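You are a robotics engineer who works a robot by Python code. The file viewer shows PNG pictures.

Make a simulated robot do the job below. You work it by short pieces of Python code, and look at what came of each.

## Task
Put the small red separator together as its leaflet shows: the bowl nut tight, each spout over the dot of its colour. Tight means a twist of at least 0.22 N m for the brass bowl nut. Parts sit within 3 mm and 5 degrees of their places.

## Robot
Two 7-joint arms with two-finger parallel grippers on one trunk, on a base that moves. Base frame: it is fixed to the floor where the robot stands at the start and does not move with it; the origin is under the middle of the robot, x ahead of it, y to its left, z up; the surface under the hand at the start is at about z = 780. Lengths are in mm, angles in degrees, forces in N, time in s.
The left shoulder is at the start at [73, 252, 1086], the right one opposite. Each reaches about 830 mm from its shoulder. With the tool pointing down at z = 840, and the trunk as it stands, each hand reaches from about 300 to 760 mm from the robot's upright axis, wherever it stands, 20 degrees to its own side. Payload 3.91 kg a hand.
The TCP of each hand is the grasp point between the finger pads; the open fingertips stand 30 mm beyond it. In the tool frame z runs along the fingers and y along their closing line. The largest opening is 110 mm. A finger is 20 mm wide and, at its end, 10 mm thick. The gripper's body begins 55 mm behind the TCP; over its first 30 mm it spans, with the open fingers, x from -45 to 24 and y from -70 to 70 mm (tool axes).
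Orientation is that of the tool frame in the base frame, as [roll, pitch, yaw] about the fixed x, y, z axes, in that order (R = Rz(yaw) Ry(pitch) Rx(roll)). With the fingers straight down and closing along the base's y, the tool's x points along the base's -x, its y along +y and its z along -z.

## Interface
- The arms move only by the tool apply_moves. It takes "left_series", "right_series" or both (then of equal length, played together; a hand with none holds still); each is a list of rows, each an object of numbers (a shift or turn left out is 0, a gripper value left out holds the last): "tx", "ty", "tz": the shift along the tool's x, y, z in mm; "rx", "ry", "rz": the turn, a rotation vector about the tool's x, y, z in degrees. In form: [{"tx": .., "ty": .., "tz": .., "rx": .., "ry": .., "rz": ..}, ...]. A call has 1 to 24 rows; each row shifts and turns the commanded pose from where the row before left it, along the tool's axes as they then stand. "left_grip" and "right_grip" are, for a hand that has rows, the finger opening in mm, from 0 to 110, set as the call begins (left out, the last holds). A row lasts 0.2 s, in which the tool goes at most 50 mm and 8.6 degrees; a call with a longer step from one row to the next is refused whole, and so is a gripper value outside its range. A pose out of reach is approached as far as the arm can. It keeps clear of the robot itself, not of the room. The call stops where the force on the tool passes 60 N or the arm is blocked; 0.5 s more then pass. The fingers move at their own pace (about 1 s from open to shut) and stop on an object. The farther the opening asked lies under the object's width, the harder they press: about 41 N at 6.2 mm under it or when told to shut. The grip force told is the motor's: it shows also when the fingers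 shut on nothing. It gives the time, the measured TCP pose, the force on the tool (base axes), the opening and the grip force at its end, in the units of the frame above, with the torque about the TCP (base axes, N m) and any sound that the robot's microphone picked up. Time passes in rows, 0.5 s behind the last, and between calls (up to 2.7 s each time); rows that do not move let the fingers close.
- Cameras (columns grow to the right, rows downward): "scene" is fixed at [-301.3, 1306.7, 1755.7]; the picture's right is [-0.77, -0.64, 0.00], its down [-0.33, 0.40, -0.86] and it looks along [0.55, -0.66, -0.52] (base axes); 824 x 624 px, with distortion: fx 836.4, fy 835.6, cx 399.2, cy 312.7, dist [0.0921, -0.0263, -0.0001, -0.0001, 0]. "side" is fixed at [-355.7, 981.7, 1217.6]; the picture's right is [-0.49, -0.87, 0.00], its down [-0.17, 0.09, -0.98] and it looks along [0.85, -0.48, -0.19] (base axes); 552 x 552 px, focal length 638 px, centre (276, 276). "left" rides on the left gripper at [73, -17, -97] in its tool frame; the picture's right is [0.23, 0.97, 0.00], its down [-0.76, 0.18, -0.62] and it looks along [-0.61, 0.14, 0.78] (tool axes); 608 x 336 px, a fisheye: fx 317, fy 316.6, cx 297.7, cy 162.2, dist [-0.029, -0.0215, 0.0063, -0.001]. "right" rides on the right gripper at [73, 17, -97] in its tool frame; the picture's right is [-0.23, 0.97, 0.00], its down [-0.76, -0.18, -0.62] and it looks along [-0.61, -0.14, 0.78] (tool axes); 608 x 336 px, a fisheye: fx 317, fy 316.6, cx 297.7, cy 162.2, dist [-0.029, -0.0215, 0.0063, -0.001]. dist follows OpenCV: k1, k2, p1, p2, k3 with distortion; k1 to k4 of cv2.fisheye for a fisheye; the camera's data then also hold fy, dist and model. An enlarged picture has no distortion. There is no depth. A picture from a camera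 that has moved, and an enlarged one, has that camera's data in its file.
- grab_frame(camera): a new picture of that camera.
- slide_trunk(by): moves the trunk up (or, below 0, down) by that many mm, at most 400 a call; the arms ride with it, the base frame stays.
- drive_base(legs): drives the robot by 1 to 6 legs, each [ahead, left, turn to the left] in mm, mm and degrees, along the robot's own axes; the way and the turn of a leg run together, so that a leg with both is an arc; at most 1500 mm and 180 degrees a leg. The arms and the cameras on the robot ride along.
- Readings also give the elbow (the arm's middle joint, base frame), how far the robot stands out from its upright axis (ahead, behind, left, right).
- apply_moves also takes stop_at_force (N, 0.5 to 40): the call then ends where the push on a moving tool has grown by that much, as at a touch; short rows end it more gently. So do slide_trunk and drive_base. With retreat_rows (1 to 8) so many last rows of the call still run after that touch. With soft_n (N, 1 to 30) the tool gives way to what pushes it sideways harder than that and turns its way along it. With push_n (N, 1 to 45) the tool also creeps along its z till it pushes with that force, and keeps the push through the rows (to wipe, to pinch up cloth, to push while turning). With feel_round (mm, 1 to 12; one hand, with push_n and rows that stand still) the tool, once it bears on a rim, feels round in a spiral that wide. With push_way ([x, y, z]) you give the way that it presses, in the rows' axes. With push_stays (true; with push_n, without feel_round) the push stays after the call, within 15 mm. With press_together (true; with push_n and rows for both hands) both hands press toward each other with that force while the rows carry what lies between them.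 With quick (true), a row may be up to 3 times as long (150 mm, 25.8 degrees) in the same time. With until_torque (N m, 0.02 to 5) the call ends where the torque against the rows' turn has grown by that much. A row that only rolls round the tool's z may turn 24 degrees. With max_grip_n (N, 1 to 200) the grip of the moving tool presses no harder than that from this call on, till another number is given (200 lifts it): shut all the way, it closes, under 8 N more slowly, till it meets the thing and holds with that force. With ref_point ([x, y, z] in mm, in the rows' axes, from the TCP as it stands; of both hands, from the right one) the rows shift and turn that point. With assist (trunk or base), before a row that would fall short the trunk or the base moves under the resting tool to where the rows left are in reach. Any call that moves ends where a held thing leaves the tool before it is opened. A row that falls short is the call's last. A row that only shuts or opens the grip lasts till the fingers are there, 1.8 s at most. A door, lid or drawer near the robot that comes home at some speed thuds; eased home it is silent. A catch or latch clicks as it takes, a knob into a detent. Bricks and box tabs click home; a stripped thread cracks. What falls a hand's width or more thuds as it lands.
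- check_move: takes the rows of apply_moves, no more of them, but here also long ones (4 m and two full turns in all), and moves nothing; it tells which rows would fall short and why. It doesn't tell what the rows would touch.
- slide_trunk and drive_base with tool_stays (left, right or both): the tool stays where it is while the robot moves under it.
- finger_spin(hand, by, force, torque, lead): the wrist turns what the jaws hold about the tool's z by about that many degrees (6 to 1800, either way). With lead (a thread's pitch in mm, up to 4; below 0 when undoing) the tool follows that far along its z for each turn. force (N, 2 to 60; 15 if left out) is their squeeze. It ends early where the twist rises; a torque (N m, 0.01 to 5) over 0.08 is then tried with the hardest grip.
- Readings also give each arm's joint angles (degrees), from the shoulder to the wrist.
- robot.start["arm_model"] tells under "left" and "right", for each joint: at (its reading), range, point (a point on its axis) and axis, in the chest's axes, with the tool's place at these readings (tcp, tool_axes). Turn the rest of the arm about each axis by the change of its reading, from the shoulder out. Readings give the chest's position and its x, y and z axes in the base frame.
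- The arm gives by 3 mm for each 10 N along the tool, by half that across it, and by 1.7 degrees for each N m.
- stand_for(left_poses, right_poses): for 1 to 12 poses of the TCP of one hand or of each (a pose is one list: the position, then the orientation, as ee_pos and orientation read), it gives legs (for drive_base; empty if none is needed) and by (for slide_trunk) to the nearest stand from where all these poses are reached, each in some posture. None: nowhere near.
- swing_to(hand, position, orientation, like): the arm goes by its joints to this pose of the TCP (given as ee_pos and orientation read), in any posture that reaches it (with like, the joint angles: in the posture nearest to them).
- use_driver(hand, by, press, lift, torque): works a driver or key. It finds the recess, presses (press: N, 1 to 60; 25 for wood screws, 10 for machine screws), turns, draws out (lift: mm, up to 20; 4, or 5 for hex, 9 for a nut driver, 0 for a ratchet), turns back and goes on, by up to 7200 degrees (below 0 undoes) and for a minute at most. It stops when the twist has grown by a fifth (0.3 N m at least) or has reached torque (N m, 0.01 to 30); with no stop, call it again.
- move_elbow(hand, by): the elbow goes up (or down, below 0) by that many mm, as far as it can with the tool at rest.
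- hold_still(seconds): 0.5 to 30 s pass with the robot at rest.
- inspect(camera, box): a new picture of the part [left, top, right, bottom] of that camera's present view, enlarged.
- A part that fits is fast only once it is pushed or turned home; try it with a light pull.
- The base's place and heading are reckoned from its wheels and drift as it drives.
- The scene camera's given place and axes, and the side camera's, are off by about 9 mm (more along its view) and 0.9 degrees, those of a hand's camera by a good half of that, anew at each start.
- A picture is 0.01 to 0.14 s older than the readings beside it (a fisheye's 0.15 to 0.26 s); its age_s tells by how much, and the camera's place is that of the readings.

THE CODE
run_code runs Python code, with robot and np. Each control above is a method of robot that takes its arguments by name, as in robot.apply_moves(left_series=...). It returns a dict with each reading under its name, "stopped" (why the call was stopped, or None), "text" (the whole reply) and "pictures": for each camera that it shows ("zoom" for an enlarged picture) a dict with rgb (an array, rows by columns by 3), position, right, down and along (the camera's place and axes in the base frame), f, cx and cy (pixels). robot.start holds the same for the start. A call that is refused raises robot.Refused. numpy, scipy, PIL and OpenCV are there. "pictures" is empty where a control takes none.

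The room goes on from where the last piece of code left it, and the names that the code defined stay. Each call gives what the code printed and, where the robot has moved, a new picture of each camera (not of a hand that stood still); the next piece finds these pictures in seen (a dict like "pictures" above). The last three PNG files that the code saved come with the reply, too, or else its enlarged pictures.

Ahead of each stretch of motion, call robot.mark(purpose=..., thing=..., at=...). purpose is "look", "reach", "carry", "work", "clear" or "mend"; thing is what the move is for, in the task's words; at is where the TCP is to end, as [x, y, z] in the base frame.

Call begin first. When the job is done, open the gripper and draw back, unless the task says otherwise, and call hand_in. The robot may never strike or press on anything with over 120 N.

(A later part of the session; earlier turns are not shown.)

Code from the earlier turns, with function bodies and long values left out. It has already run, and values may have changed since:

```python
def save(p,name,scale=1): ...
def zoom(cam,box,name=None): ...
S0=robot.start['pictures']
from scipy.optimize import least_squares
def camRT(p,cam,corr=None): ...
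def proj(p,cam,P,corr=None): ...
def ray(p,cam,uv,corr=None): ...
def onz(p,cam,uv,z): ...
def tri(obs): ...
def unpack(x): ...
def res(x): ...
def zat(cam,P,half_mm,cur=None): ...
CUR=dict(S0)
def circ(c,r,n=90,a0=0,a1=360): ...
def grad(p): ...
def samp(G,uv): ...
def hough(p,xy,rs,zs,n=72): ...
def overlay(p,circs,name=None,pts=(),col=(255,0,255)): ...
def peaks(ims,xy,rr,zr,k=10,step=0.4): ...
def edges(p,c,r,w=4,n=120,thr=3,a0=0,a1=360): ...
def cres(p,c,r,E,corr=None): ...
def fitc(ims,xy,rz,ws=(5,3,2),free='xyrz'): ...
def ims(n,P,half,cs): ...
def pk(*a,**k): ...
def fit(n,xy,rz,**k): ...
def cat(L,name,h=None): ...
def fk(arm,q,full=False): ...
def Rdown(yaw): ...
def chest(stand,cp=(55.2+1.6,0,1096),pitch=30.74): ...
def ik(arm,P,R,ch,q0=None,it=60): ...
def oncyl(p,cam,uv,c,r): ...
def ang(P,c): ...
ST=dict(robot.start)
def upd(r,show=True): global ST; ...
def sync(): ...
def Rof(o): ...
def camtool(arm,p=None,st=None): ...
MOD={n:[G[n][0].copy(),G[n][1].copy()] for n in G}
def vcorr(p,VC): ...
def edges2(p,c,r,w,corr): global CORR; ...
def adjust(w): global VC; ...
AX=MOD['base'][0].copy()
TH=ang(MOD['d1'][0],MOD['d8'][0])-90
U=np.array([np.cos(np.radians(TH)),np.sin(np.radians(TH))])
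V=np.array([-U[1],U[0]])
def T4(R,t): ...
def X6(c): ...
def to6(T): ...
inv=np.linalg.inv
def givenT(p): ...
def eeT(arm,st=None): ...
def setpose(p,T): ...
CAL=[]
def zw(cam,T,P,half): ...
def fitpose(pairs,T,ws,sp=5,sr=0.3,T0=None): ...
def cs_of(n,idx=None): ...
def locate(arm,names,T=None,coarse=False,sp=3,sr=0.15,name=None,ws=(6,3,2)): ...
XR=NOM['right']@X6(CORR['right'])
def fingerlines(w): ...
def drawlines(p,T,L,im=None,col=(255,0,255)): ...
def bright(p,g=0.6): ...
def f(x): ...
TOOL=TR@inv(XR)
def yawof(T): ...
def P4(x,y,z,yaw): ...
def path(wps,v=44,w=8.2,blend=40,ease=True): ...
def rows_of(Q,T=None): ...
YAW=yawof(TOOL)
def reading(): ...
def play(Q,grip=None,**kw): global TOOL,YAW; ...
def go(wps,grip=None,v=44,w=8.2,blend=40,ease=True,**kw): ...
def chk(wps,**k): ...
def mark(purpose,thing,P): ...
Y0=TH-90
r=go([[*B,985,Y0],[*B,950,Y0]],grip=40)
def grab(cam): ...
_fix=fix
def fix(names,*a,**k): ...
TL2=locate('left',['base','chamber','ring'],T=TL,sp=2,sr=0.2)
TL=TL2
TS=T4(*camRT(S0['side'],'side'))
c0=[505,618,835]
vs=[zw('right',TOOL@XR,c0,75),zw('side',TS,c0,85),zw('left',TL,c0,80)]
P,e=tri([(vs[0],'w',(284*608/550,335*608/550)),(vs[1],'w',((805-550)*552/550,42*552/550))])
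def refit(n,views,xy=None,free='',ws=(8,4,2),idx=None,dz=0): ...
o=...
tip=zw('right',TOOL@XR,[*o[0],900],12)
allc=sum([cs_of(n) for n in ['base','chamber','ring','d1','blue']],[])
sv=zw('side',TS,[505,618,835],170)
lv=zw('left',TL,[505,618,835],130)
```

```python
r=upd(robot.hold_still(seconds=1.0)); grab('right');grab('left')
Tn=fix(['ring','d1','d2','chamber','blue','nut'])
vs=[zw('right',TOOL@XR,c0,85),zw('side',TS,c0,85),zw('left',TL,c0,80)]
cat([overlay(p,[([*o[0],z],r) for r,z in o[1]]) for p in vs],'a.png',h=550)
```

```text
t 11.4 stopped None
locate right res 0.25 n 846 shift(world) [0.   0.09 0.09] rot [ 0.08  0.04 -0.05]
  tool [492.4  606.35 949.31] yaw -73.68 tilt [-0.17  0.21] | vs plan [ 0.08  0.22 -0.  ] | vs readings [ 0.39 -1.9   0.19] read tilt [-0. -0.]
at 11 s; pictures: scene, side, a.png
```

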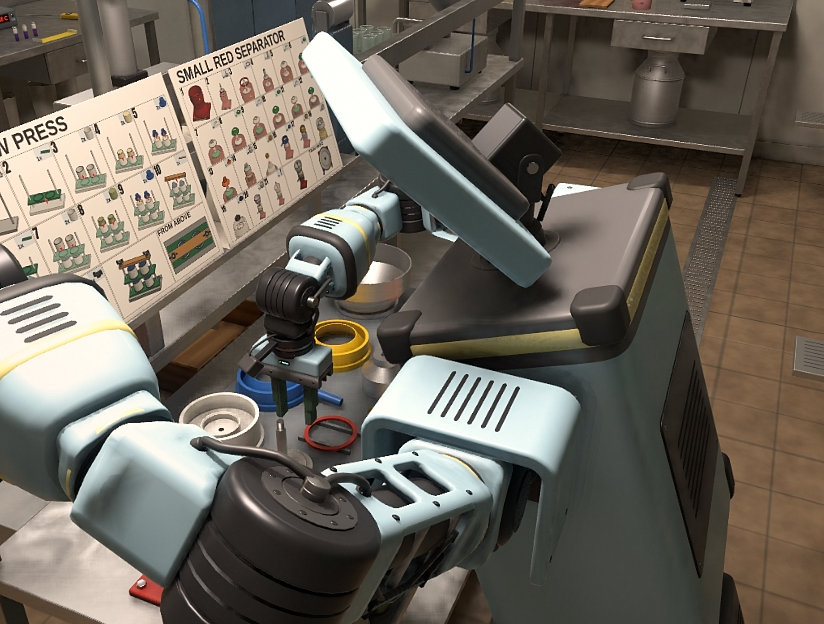

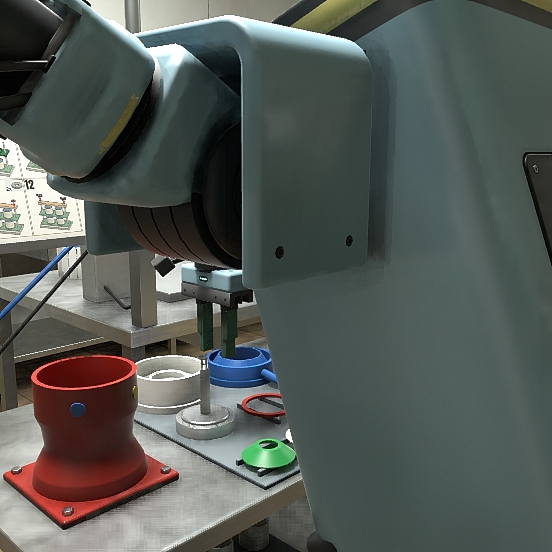

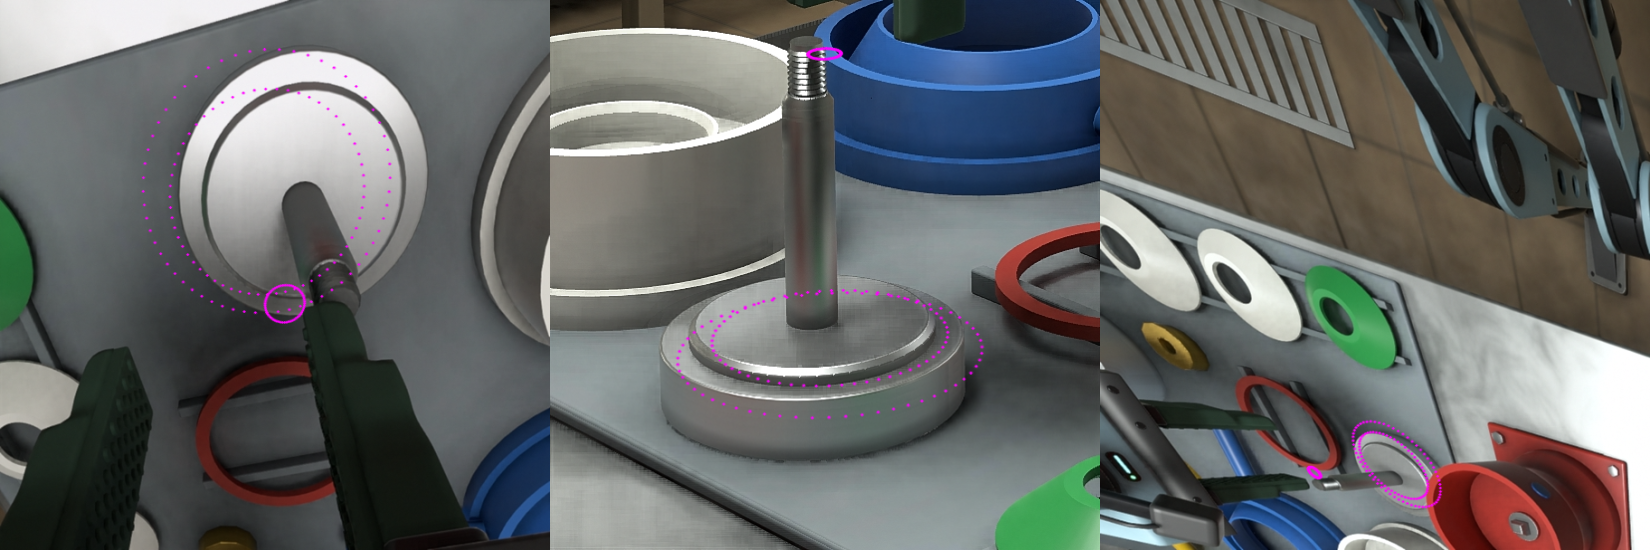

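```python
P,e=tri([(vs[0],'w',(338*608/550,296*608/550)),(vs[1],'w',((805-550)*552/550,42*552/550)),(vs[2],'w',((1323-1100)*608/550,485*608/550))]); print(P,e)
for v in (vs[:1],vs[1:2],vs[2:],vs): o=refit('bb',v,P[:2])
cat([overlay(p,[([*o[0],z],r) for r,z in o[1]]) for p in vs],'a.png',h=550)
```

```text
[520.1  617.93 903.1 ] [np.float64(0.51256125674147), np.float64(1.6642333915404353), np.float64(1.502248146983032)]
fit bb [520.87 616.16] [[46.3, 808.8], [35.8, 814.0], [4.9, 904.3]] res 0.29
fit bb [521.05 616.  ] [[46.3, 808.8], [35.8, 814.0], [4.9, 904.3]] res 0.53
fit bb [520.69 616.08] [[46.3, 808.8], [35.8, 814.0], [4.9, 904.3]] res 0.32
fit bb [520.87 616.14] [[46.3, 808.8], [35.8, 814.0], [4.9, 904.3]] res 0.31
at 11 s; pictures: a.png
```

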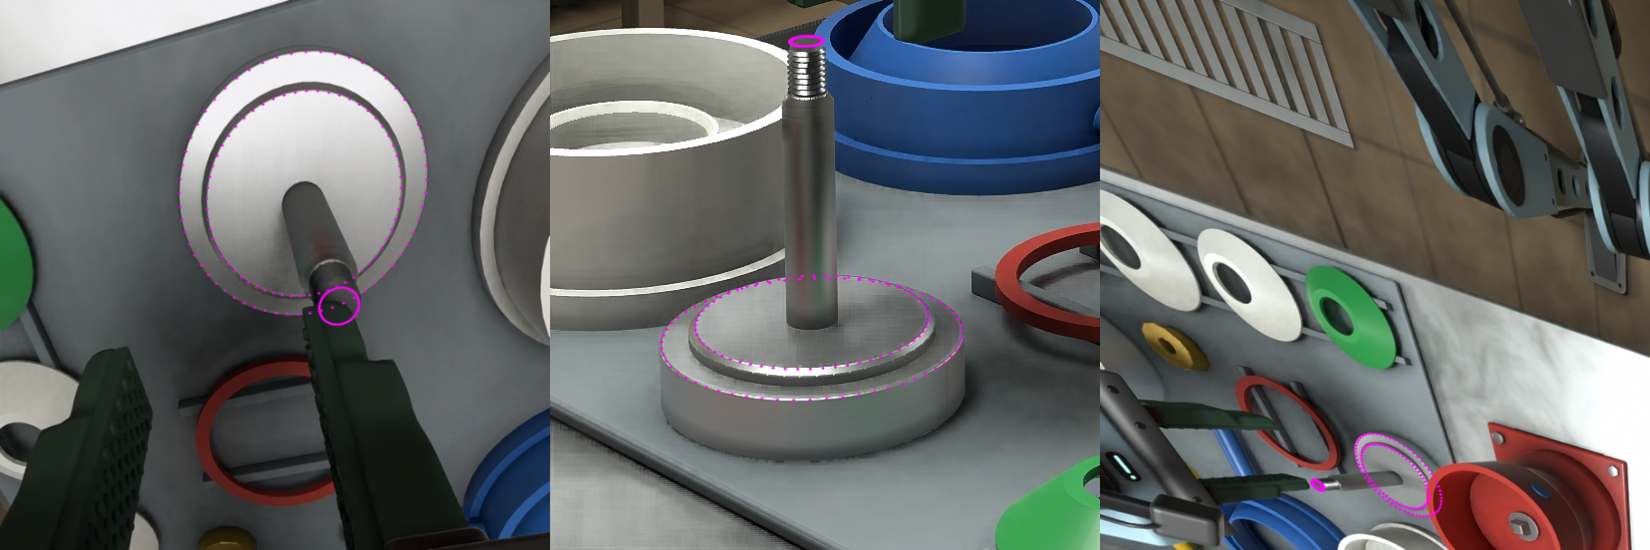

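```python
MOD['bb'][0]=o[0].copy(); B=MOD['bb'][0]
mark('reach','bowl base',[*B,866])
r=go([[*B,945,Y0],[*B,866,Y0]],v=30,blend=12)
Tn=fix(['ring','d1','d2','chamber','blue','nut'])
vs=[zw('right',TOOL@XR,[*B,815],65),zw('side',TS,[*B,845],85)]
o=refit('bb',vs[:1],idx=(0,1)); print('in tool',(inv(TOOL)@[*o[0],814,1])[:3])
cat([overlay(p,cs_of('bb')) for p in vs],'a.png',h=550)
```

```text
t 12.9 stop: None | at [520.86 617.04 865.58] yaw -74.1 | off plan [-0.01  0.89 -0.42] | F [-0.4, -0.4, -0.1] M [-0.02, 0.03, 0.0] grip 39.5 0.0
    ["right joints allow a turn about the tool's z of: [190.0, -160.0]"]
locate right res 0.86 n 96 shift(world) [0.95 0.13 1.  ] rot [-0.01 -0.    0.05]
  tool [521.82 616.26 867.  ] yaw -73.91 tilt [ 0.03 -0.  ] | vs plan [0.95 0.12 1.  ] | vs readings [ 1.55 -1.53  0.79] read tilt [ 0.32 -0.01]
fit bb [521.09 616.67] [[46.3, 808.8], [35.8, 814.0]] res 0.83
in tool [ 0.61 -0.61 53.  ]
at 13 s; pictures: scene, right, side, a.png
```

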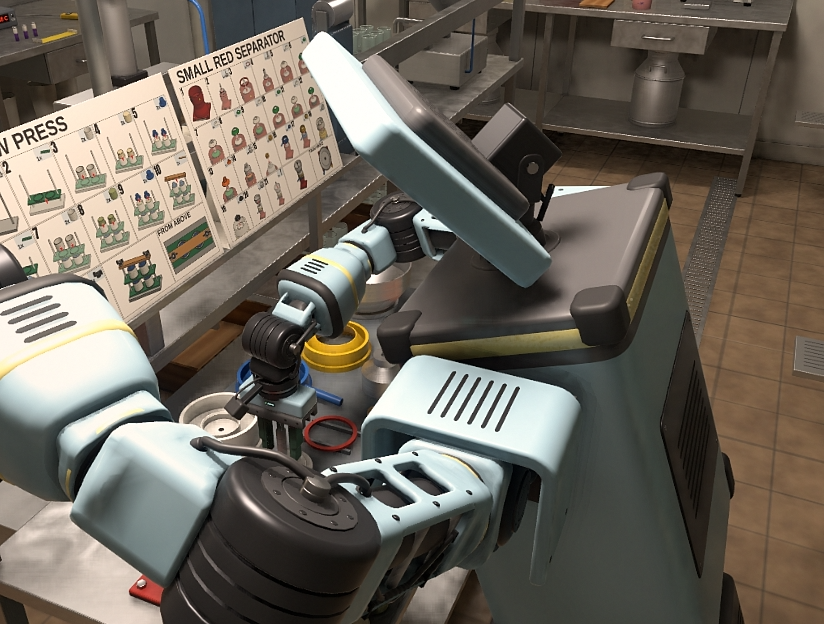

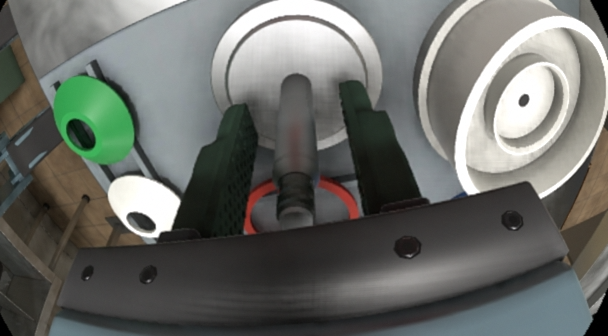

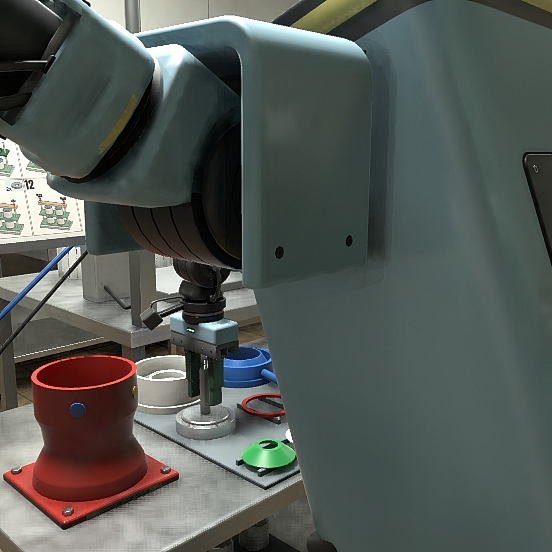

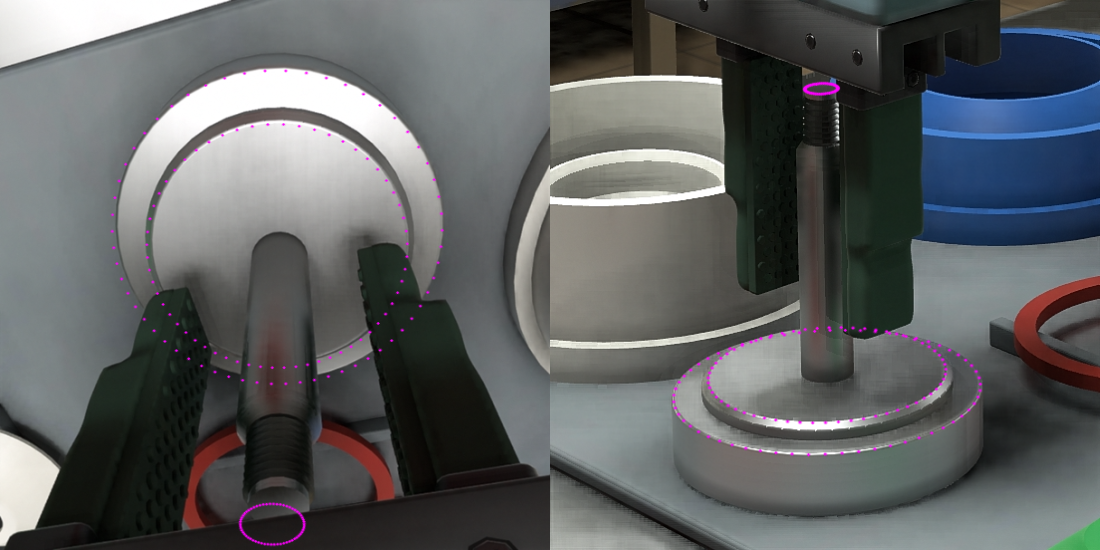

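```python
CAL.pop(); TOOL=T4(Rdown(Y0),[*B,866])
print(CUR['right']['age_s'])
Tn=fix(['bb','ring','d1','d2','chamber'],'a.png',use=False,coarse=True,sp=5,sr=0.3); CAL.pop()
sv=bright(zw('side',TS,[*B,860],50)); save(drawlines(sv,TOOL,fingerlines(40.5)),'b.png',1.5)
```

```text
0.212
locate right res 0.25 n 770 shift(world) [-0.11  0.24  4.71] rot [-0.01  0.06  0.21]
  tool [520.9  616.37 870.72] yaw -74.00 tilt [ 0.18 -0.  ] | vs plan [0.03 0.23 4.72] | vs readings [ 0.63 -1.43  4.51] read tilt [ 0.32 -0.01]
at 13 s; pictures: a.png, b.png
```

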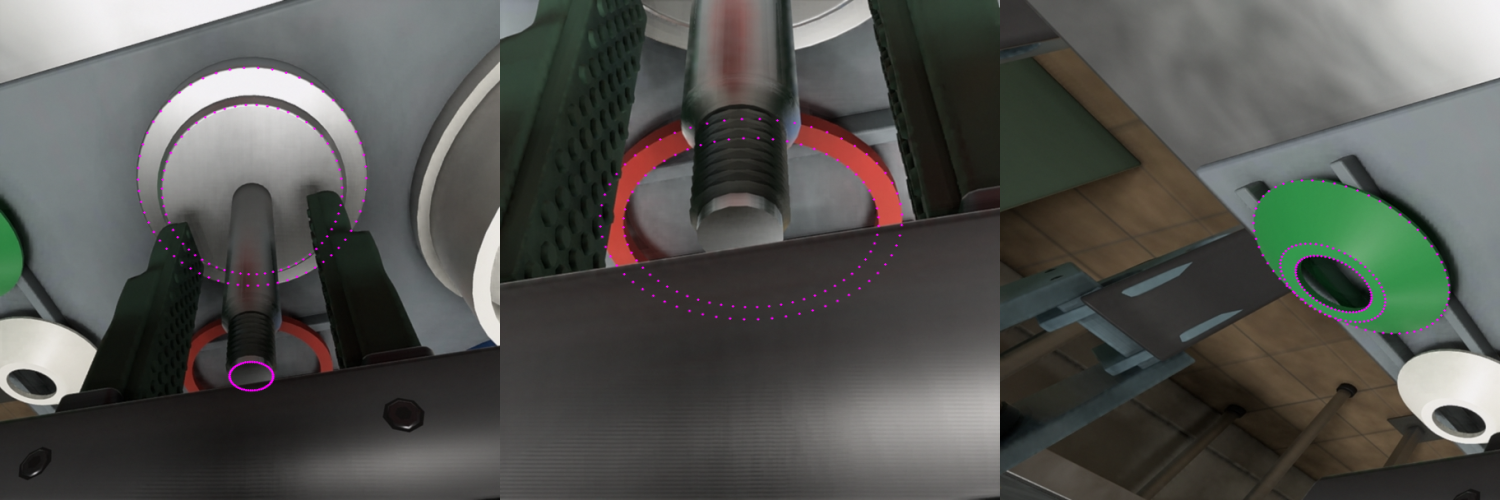

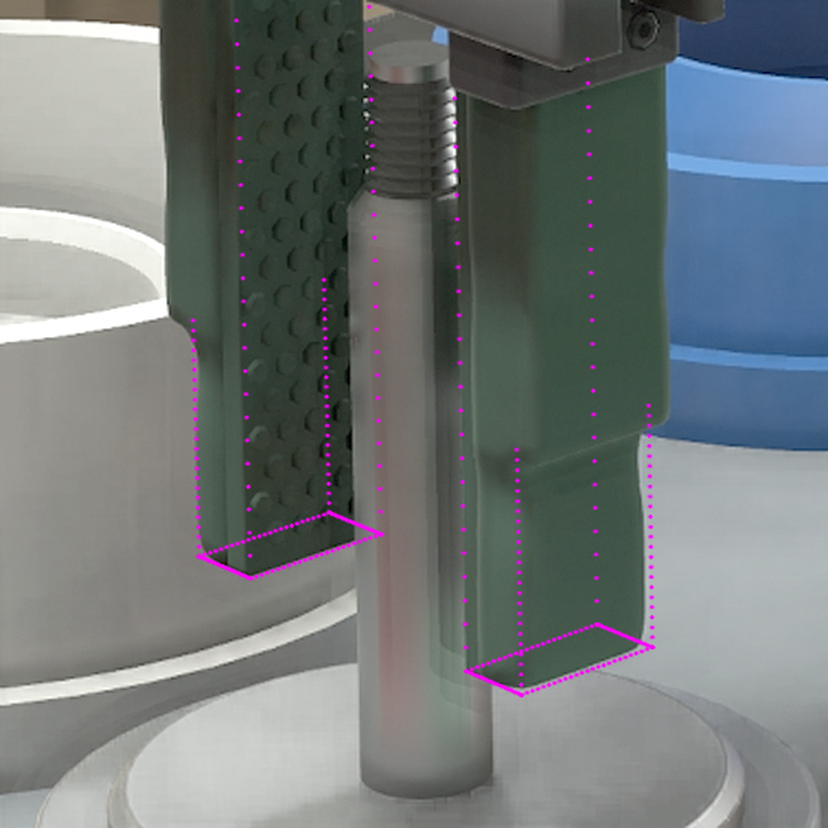

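```python
def here(n=1): return np.array([np.r_[TOOL[:3,3],YAW]]*n)
def go(wps,grip=None,v=44,w=8.2,blend=40,ease=True,dwell=0,**kw):
    Q=path(wps,v,w,blend,ease)
    if dwell: Q=np.vstack([Q]+[Q[-1:]]*dwell)
    return play(Q,grip,**kw)
def setgrip(w,**kw):
    r=upd(robot.apply_moves(right_series=[{'tx':0}],right_grip=w,**kw),False)
    print('t %.1f'%r['t'],'stop:',r['stopped'],'grip',r['right_grip_width'],r['right_grip_force'],'F',r['right_wrist_force'],'M',r['right_moment']); return r
setgrip(0)
assert 11<ST['right_grip_width']<18
mark('carry','bowl base',[*AX,969])
r=go([[*B,1045,Y0],[*AX,1045,Y0],[*AX,991,Y0]],blend=[35,25],dwell=1)
Tn=fix(['base'],'a.png',use=False)
```

```text
t 13.7 stop: None grip 15.5 40.8 F [-0.1, -0.6, 0.2] M [-0.01, 0.1, 0.04]
t 16.5 stop: None | at [458.26 812.04 989.78] yaw -74.1 | off plan [ 0.98  1.6  -1.22] | F [-0.1, 0.7, -5.0] M [0.02, -0.04, 0.0] grip 15.5 40.6
    ["right joints allow a turn about the tool's z of: [180.0, -160.0]"]
locate right res 0.24 n 111 shift(world) [0.56 0.83 1.92] rot [0.   0.01 0.01]
  tool [457.86 811.26 992.92] yaw -73.87 tilt [0.01 0.  ] | vs plan [0.58 0.83 1.92] | vs readings [-0.76 -1.05  3.11] read tilt [ 0.32 -0.01]
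at 17 s; pictures: scene, right, side, a.png
```

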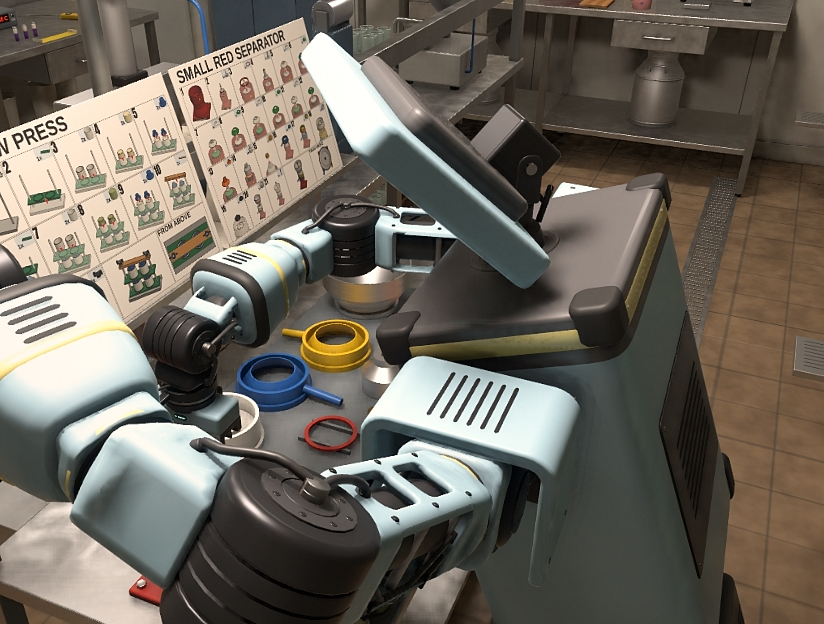

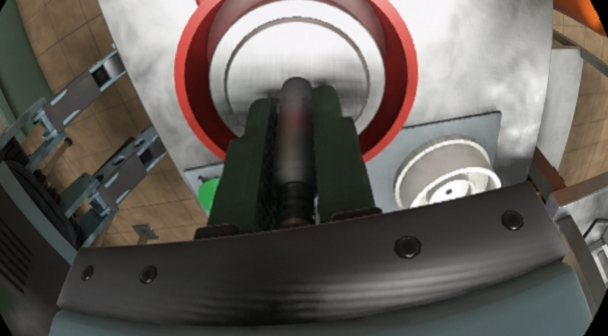

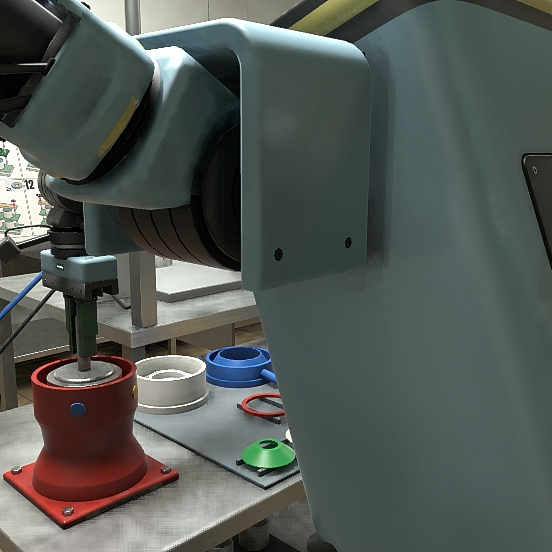

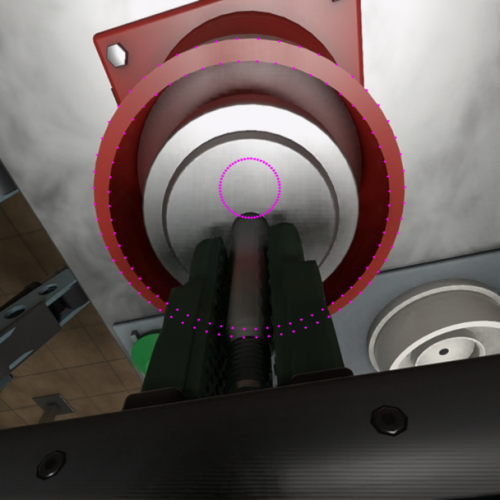

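```python
def fitpart(views,rz,c,ws=(8,4,2),zs=None):
    """rigid upright part: circles rz (r, z offset), centre c=[x,y,dz]"""
    c=np.array(c,float); c0=c.copy()
    for w in ws:
        obs=[(p,r,z,edges(p,[c[0],c[1],c[2]+z],r,w,n=90,thr=4)) for p in views for r,z in rz]; obs=[o for o in obs if len(o[3])>8]
        def f(x): return np.concatenate([cres(p,np.array([x[0],x[1],x[2]+z]),r,E) for p,r,z,E in obs]+[[(x[2]-c0[2])*(0.05 if zs is None else 300)]])
        s=least_squares(f,c,loss='cauchy',f_scale=max(0.6,w/5)) if zs is None else least_squares(lambda y:f(np.r_[y,c0[2]]),c[:2],loss='cauchy',f_scale=max(0.6,w/5))
        c=s.x if zs is None else np.r_[s.x,c0[2]]
    return c,float(np.median(np.abs(s.fun))),int((np.abs(s.fun)<1).sum())
def leftfix():
    global TL
    grab('left'); TL=locate('left',['base']+[n for n in('chamber',) if n in ONMAT],T=TL,sp=1,sr=0.05)
ONMAT=set(MOD)-{'base','bb'}
def measure(n,dz,idx=None,Tr=None,half=None,xy=None,name='a.png',cams='rsl',ws=(8,4,2)):
    rz=MOD[n][1] if idx is None else MOD[n][1][list(idx)]; xy=AX if xy is None else xy
    c=[*xy,rz[:,1].mean()+dz]; half=half or rz[:,0].max()*1.25+15
    vs={}
    if 'r' in cams: vs['r']=zw('right',(TOOL if Tr is None else Tr)@XR,c,half)
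    if 's' in cams: vs['s']=zw('side',TS,c,half)
    if 'l' in cams: vs['l']=zw('left',TL,c,half)
    vs={k:v for k,v in vs.items() if v is not None}
    call,e,m=fitpart(list(vs.values()),rz,[*xy,dz],ws); print(n,'all: off axis',call[:2]-AX,'dz %.2f res %.2f n %d'%(call[2],e,m))
    for k,v in vs.items():
        try:
            c_,e,m=fitpart([v],rz,call,ws=ws[1:],zs=1); print('   ',k,c_[:2]-AX,'res %.2f n %d'%(e,m))
        except Exception as ex: print('   ',k,'no fit')
    if name: cat([overlay(p,[([call[0],call[1],z+call[2]],r) for r,z in rz]) for p in vs.values()],name,h=550)
    return call
leftfix()
c=measure('bb',125,idx=(0,1),Tr=Tn)
print(sum(cs_of('base'),()) and None)
sv=bright(zw('side',TS,[*AX,975],50)); save(drawlines(sv,TOOL,fingerlines(16.5)),'b.png',1.3)
```

```text
locate left res 0.26 n 166 shift(world) [0.12 0.1  0.11] rot [-0. -0. -0.]
bb all: off axis [0.68 0.25] dz 124.41 res 0.74 n 187
    r [0.6  0.28] res 0.28 n 68
    s [0.28 0.91] res 0.71 n 72
    l [ 1.29 -0.14] res 0.34 n 89
None
at 17 s; pictures: a.png, b.png
```

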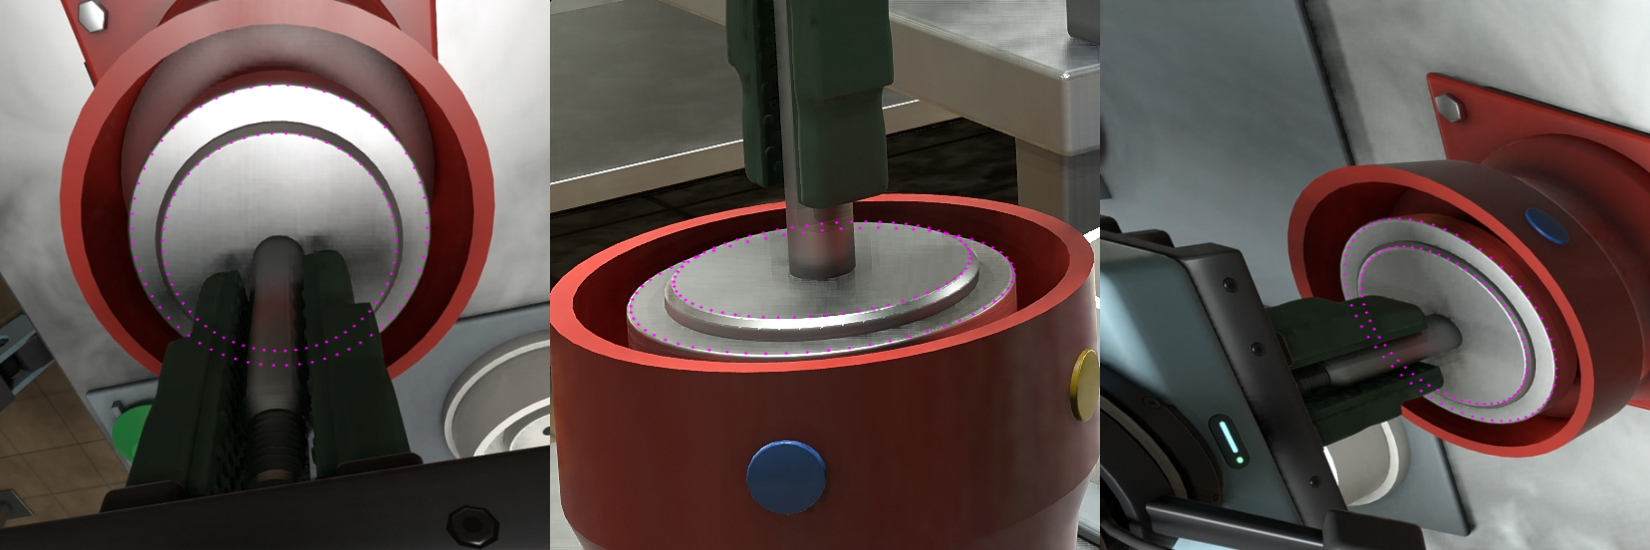

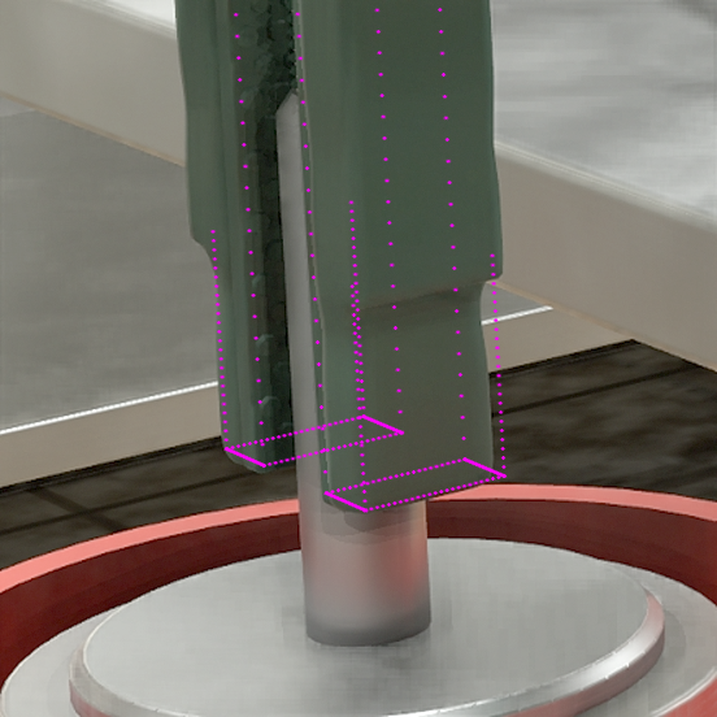

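```python
CAL.pop()
r=upd(robot.hold_still(seconds=0.5)); print(r['right_ee_pos'],r['right_wrist_force'])
Tn=fix(['base'],use=False); leftfix()
c=measure('bb',124.4,idx=(0,1),Tr=Tn)
c_=measure('bb',124.4,idx=(0,1),Tr=Tn,cams='r',name=None); print((inv(Tn)@[c_[0],c_[1],814+c_[2],1])[:3])
```

```text
t 17.0 stopped None
[456.2, 808.6, 987.8] [-0.4, 0.1, -3.7]
locate right res 0.24 n 112 shift(world) [ 0.88  0.35 -0.69] rot [0.01 0.01 0.01]
  tool [458.19 810.8  990.3 ] yaw -73.87 tilt [0.01 0.01] | vs plan [ 0.91  0.37 -0.7 ] | vs readings [-0.55 -1.21  0.34] read tilt [ 0.32 -0.01]
locate left res 0.24 n 152 shift(world) [-0.09  0.13  0.02] rot [-0.  0. -0.]
bb all: off axis [0.9  0.16] dz 124.12 res 0.74 n 244
    r [0.95 0.15] res 0.31 n 108
    s [0.82 0.49] res 0.77 n 72
    l [0.42 0.51] res 0.43 n 102
bb all: off axis [0.98 0.2 ] dz 124.54 res 0.44 n 121
    r [0.98 0.2 ] res 0.47 n 122
[-0.18  0.01 51.76]
at 17 s; pictures: scene, side, a.png
```

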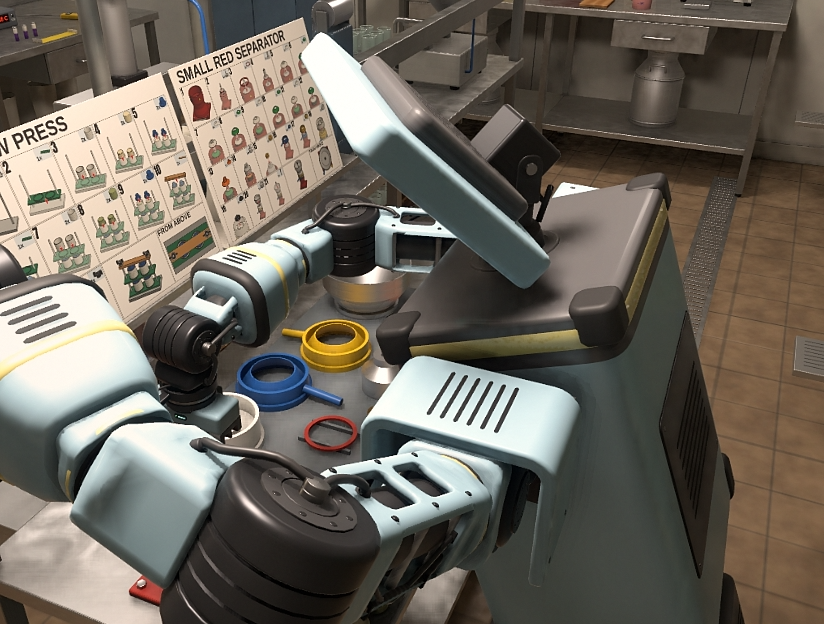

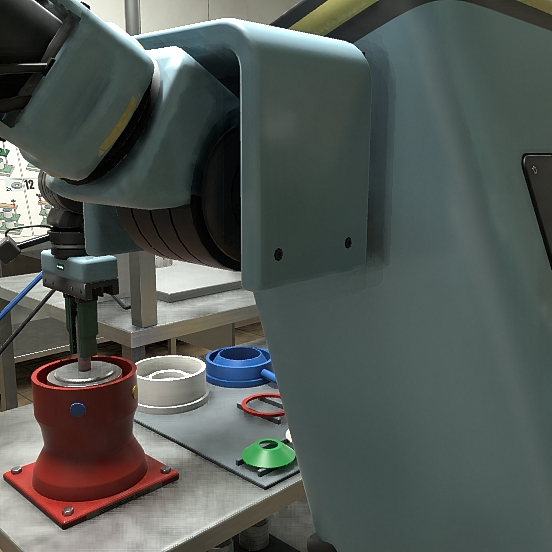

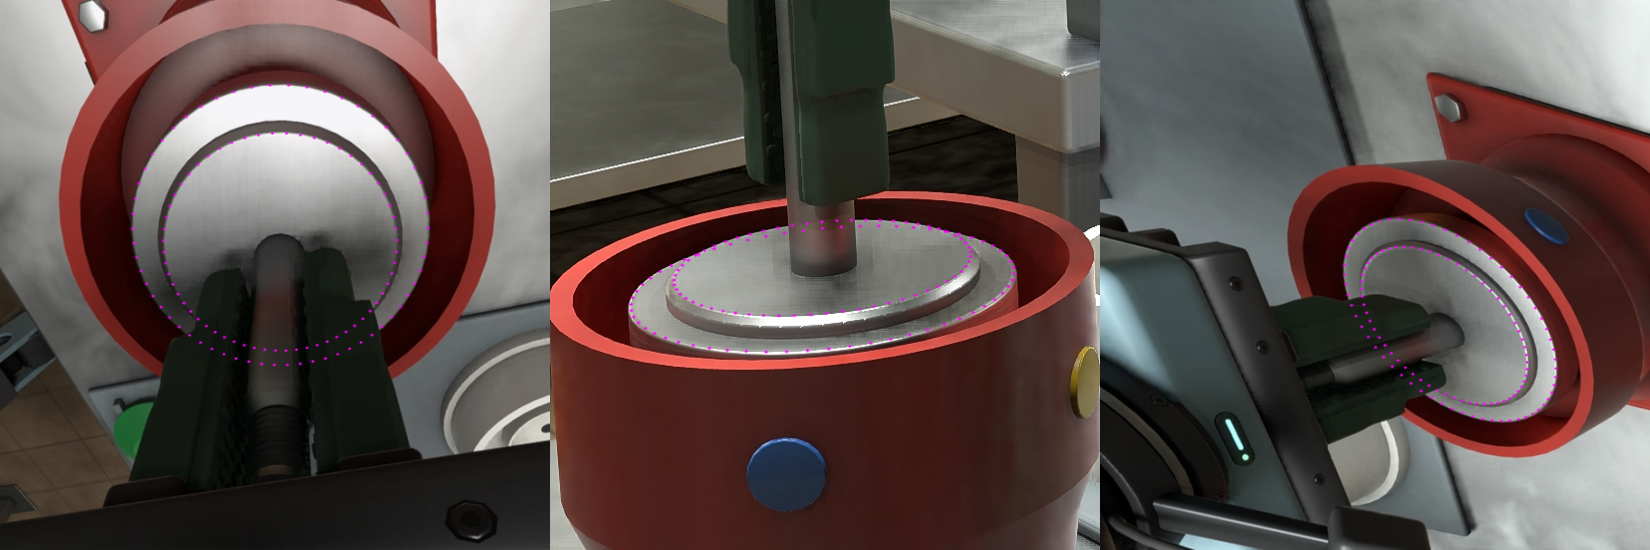

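```python
TOOL=Tn
def lower(xy,z,f=6,step=4,yaw=None,first=2.0):
    """centre, then straight down until a touch"""
    yaw=YAW if yaw is None else yaw; z0=TOOL[2,3]; n=max(2,int(np.ceil((z0-first-z)/step)))
    Q=np.array([[xy[0],xy[1],z0-first,yaw]]+[[xy[0],xy[1],zz,yaw] for zz in np.linspace(z0-first,z,n+1)[1:]])
    return play(Q,stop_at_force=f)
mark('carry','bowl base',[*AX,969])
r=lower(TOOL[:2,3]-[0.9,0.2],966,f=7,step=3)
```

```text
t 19.6 stop: stopped in row 9 (right hand): the force on the tool changed by as much as was asked; the commanded pose now lies on the row's line, as far along as the tool got | at [456.76 811.54 968.88] yaw -74.1 | off plan [-0.54  0.93  2.88] | F [0.0, 0.6, -3.0] M [-0.02, 0.04, 0.01] grip 15.5 41.2
    ["right joints allow a turn about the tool's z of: [180.0, -160.0]", "stopped in row 9 (right hand): the force on the tool changed by as much as was asked; the commanded pose now lies on the row's line, as far along as the tool got"]
at 20 s; pictures: scene, right, side
```

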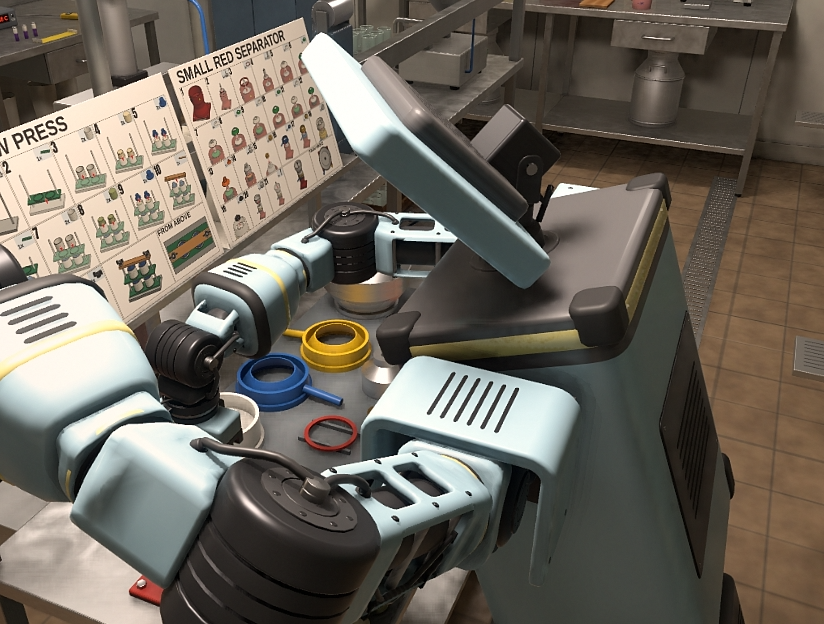

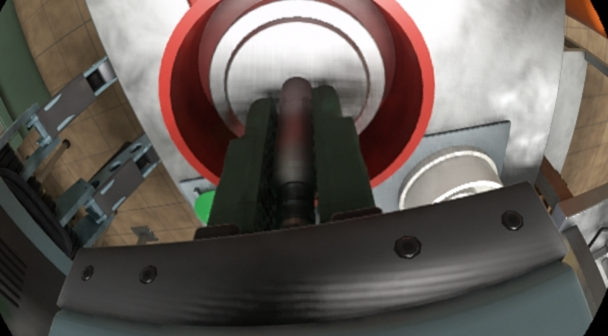

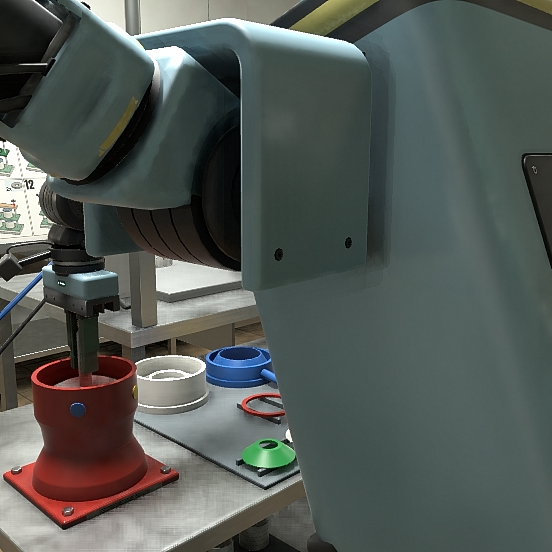

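```python
def settle(): upd(robot.hold_still(seconds=0.5),False)
settle(); Tn=fix(['base']); leftfix()
c=measure('bb',103,idx=(0,1),cams='rl')
# simple clearance model
SH={'ring':[(46,803.5)],'nut':[(18.5,803.5)],'hood':[(45,829.5),(35,840),(23,863.5)],'orange':[(38,801),(28,810),(17,829)],'float':[(28,801),(7,816)],'chamber':[(72,802),(66,847.5)],
'blue':[(72,802),(66,827.5),(42,834)],'yellow':[(72,802),(66,827.5),(42,834)],'tank':[(99.5,893)],'dist':[(34,792),(26,800),(13,855.5)],'plug':[(12.5,911.5)]}
for i in range(1,9): SH['d%d'%i]=[(38,801),(29,809),(19,815)]
STACK=[(66,936.5),(8,1008)]
def obstacles(skip=()):
    O=[(n,MOD[n][0],r,z) for n in ONMAT if n not in skip for r,z in SH[n]]
    for n,sg in(('blue',-1),('yellow',1)):
        if n in ONMAT and n not in skip: O+=[(n+'pipe',MOD[n][0]+sg*U*d,9,818) for d in range(70,146,12)]
    if 'sep' not in skip: O+=[('sep',AX,r,z) for r,z in STACK]
    return O
def toolpts(w,held=None):
    P=[]
    for s in(1,-1):
        P+=[(x,s*(w/2+t),z) for x in(-10,0,10) for t in(0,10) for z in(30,15)]+[(x,s*(w/2+15),3) for x in(-10,0,10)]+[(x,s*(w/2+15),-45) for x in(-12,12)]
    P+=[(x,y,-55) for x in np.linspace(-45,24,6) for y in np.linspace(-56,56,9)]
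    P+=[(x,y,z) for x,z in((50,-85),(70,-80),(95,-100)) for y in(-5,17,40)]
    if held is not None:
        cx,cy,r,zb=held; P+=[(cx+k*r*np.cos(a),cy+k*r*np.sin(a),zb) for a in np.linspace(0,6.28,24) for k in(0.3,0.65,1)]
    return np.array(P,float)
def clear(wps,w,held=None,skip=(),**k):
    Q=np.vstack([here(),path(wps,**k)]); Q=np.stack([np.interp(np.linspace(0,len(Q)-1,len(Q)*6),np.arange(len(Q)),Q[:,j]) for j in range(4)],1)
    tp=toolpts(w,held); A=np.concatenate([tp@Rdown(q[3]).T+q[:3] for q in Q]); out={}
    for n,c,r,z in obstacles(skip):
        dr=np.linalg.norm(A[:,:2]-c,axis=1)-r; dz=A[:,2]-z
        d=np.where((dr<0)&(dz<0),np.maximum(dr,dz),np.hypot(np.maximum(dr,0),np.maximum(dz,0))).min(); out[n]=min(out.get(n,1e9),d)
    print('rows',len(Q)//6-1,'clearance',{n:round(float(d),1) for n,d in sorted(out.items(),key=lambda t:t[1]) if d<25})
RG=MOD['ring'][0]
wp=[[*TOOL[:2,3],1062,Y0],[*(AX-V*130),1055,Y0+35],[*RG,900,TH],[*RG,870,TH]]
clear(wp,104); chk(wp+[[*RG,827,TH]])
```

```text
locate right res 0.25 n 117 shift(world) [ 0.71 -0.72  0.74] rot [-0.    0.01  0.  ]
  tool [457.48 810.81 969.62] yaw -73.87 tilt [ 0.01 -0.  ] | vs plan [ 0.73 -0.73  0.74] | vs readings [ 0.19 -0.65  0.75] read tilt [ 0.22 -0.04]
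locate left res 0.28 n 150 shift(world) [-0.22  0.19  0.07] rot [-0.   -0.02 -0.  ]
bb all: off axis [0.26 0.21] dz 103.85 res 0.50 n 207
    r [0.26 0.21] res 0.32 n 124
    l [-0.22  0.54] res 0.65 n 92
rows 16 clearance {'sep': 3.1}
every row is in reach
at 20 s; pictures: scene, side, a.png
```

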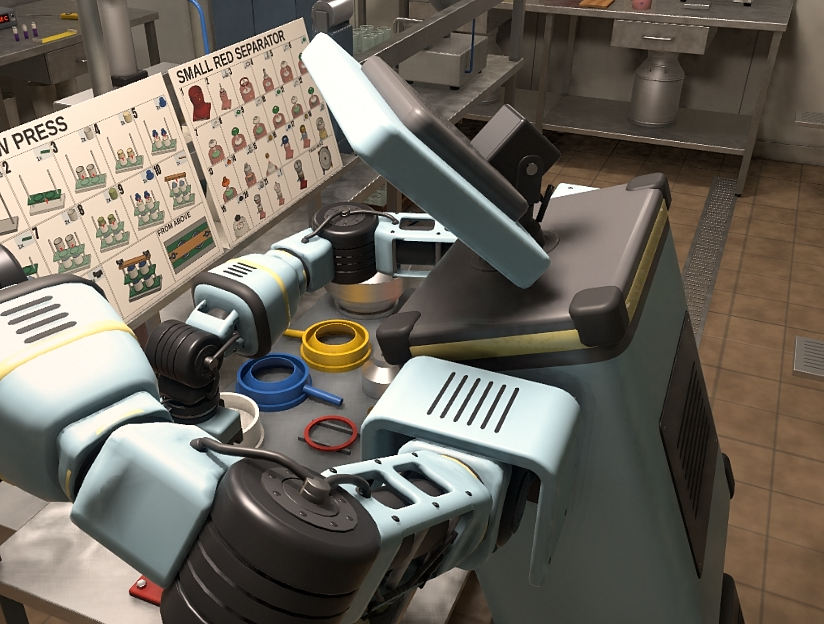

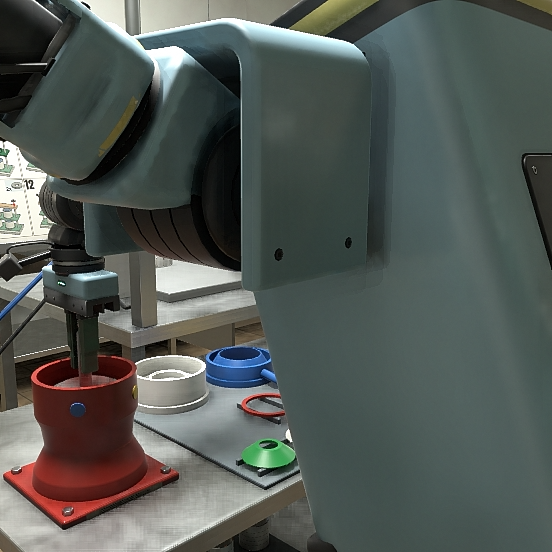

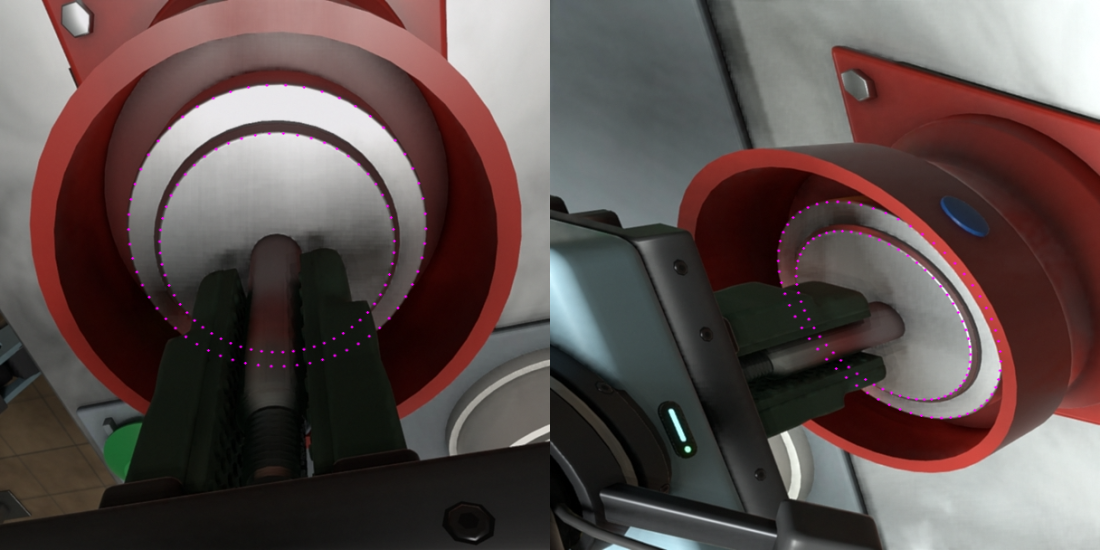

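```python
mark('clear','bowl base',[*AX,1060]); setgrip(26)
mark('reach','red ring',[*RG,827])
r=go(wp,grip=104,dwell=3)
def near(n,k=5):
    L=sorted([m for m in ONMAT if m not in(n,'plug','tank')],key=lambda m:np.linalg.norm(MOD[m][0]-TOOL[:2,3])); return L[:k]
def look(n,idx=None,name='a.png',ws=(10,5,2),k=6):
    """at a hover: locate the hand on the neighbours, then the part itself"""
    fix(near(n,k)); rz=MOD[n][1] if idx is None else MOD[n][1][list(idx)]
    v=zw('right',TOOL@XR,[*MOD[n][0],rz[:,1].mean()],rz[:,0].max()*1.3+15)
    c,e,m=fitpart([v],rz,[*MOD[n][0],0],ws,zs=1); print(n,'at',c[:2],'moved',c[:2]-MOD[n][0],'res %.2f n %d'%(e,m))
    if name: overlay(v,[([c[0],c[1],z],r) for r,z in rz],name)
    return c[:2],e,m
c,e,m=look('ring')
```

```text
t 20.6 stop: None grip 26.0 0.0 F [0.0, 0.2, 0.3] M [0.03, -0.01, -0.03]
t 24.5 stop: None | at [526.06 499.14 870.58] yaw 15.8 | off plan [-2.8   1.07  0.58] | F [-0.7, -0.1, 0.3] M [0.01, 0.0, -0.03] grip 104.1 0.0
    ["right joints allow a turn about the tool's z of: [300.0, -60.0]"]
locate right res 0.35 n 260 shift(world) [-1.54 -0.24  1.29] rot [-0.05 -0.09  0.06]
  tool [527.4  497.65 871.36] yaw 16.02 tilt [ 0.05 -0.03] | vs plan [-1.45 -0.42  1.36] | vs readings [ 1.26 -0.93  0.71] read tilt [0.41 0.01]
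ring at [528.82 498.24] moved [-0.03  0.18] res 0.46 n 174
at 25 s; pictures: scene, right, side, a.png
```

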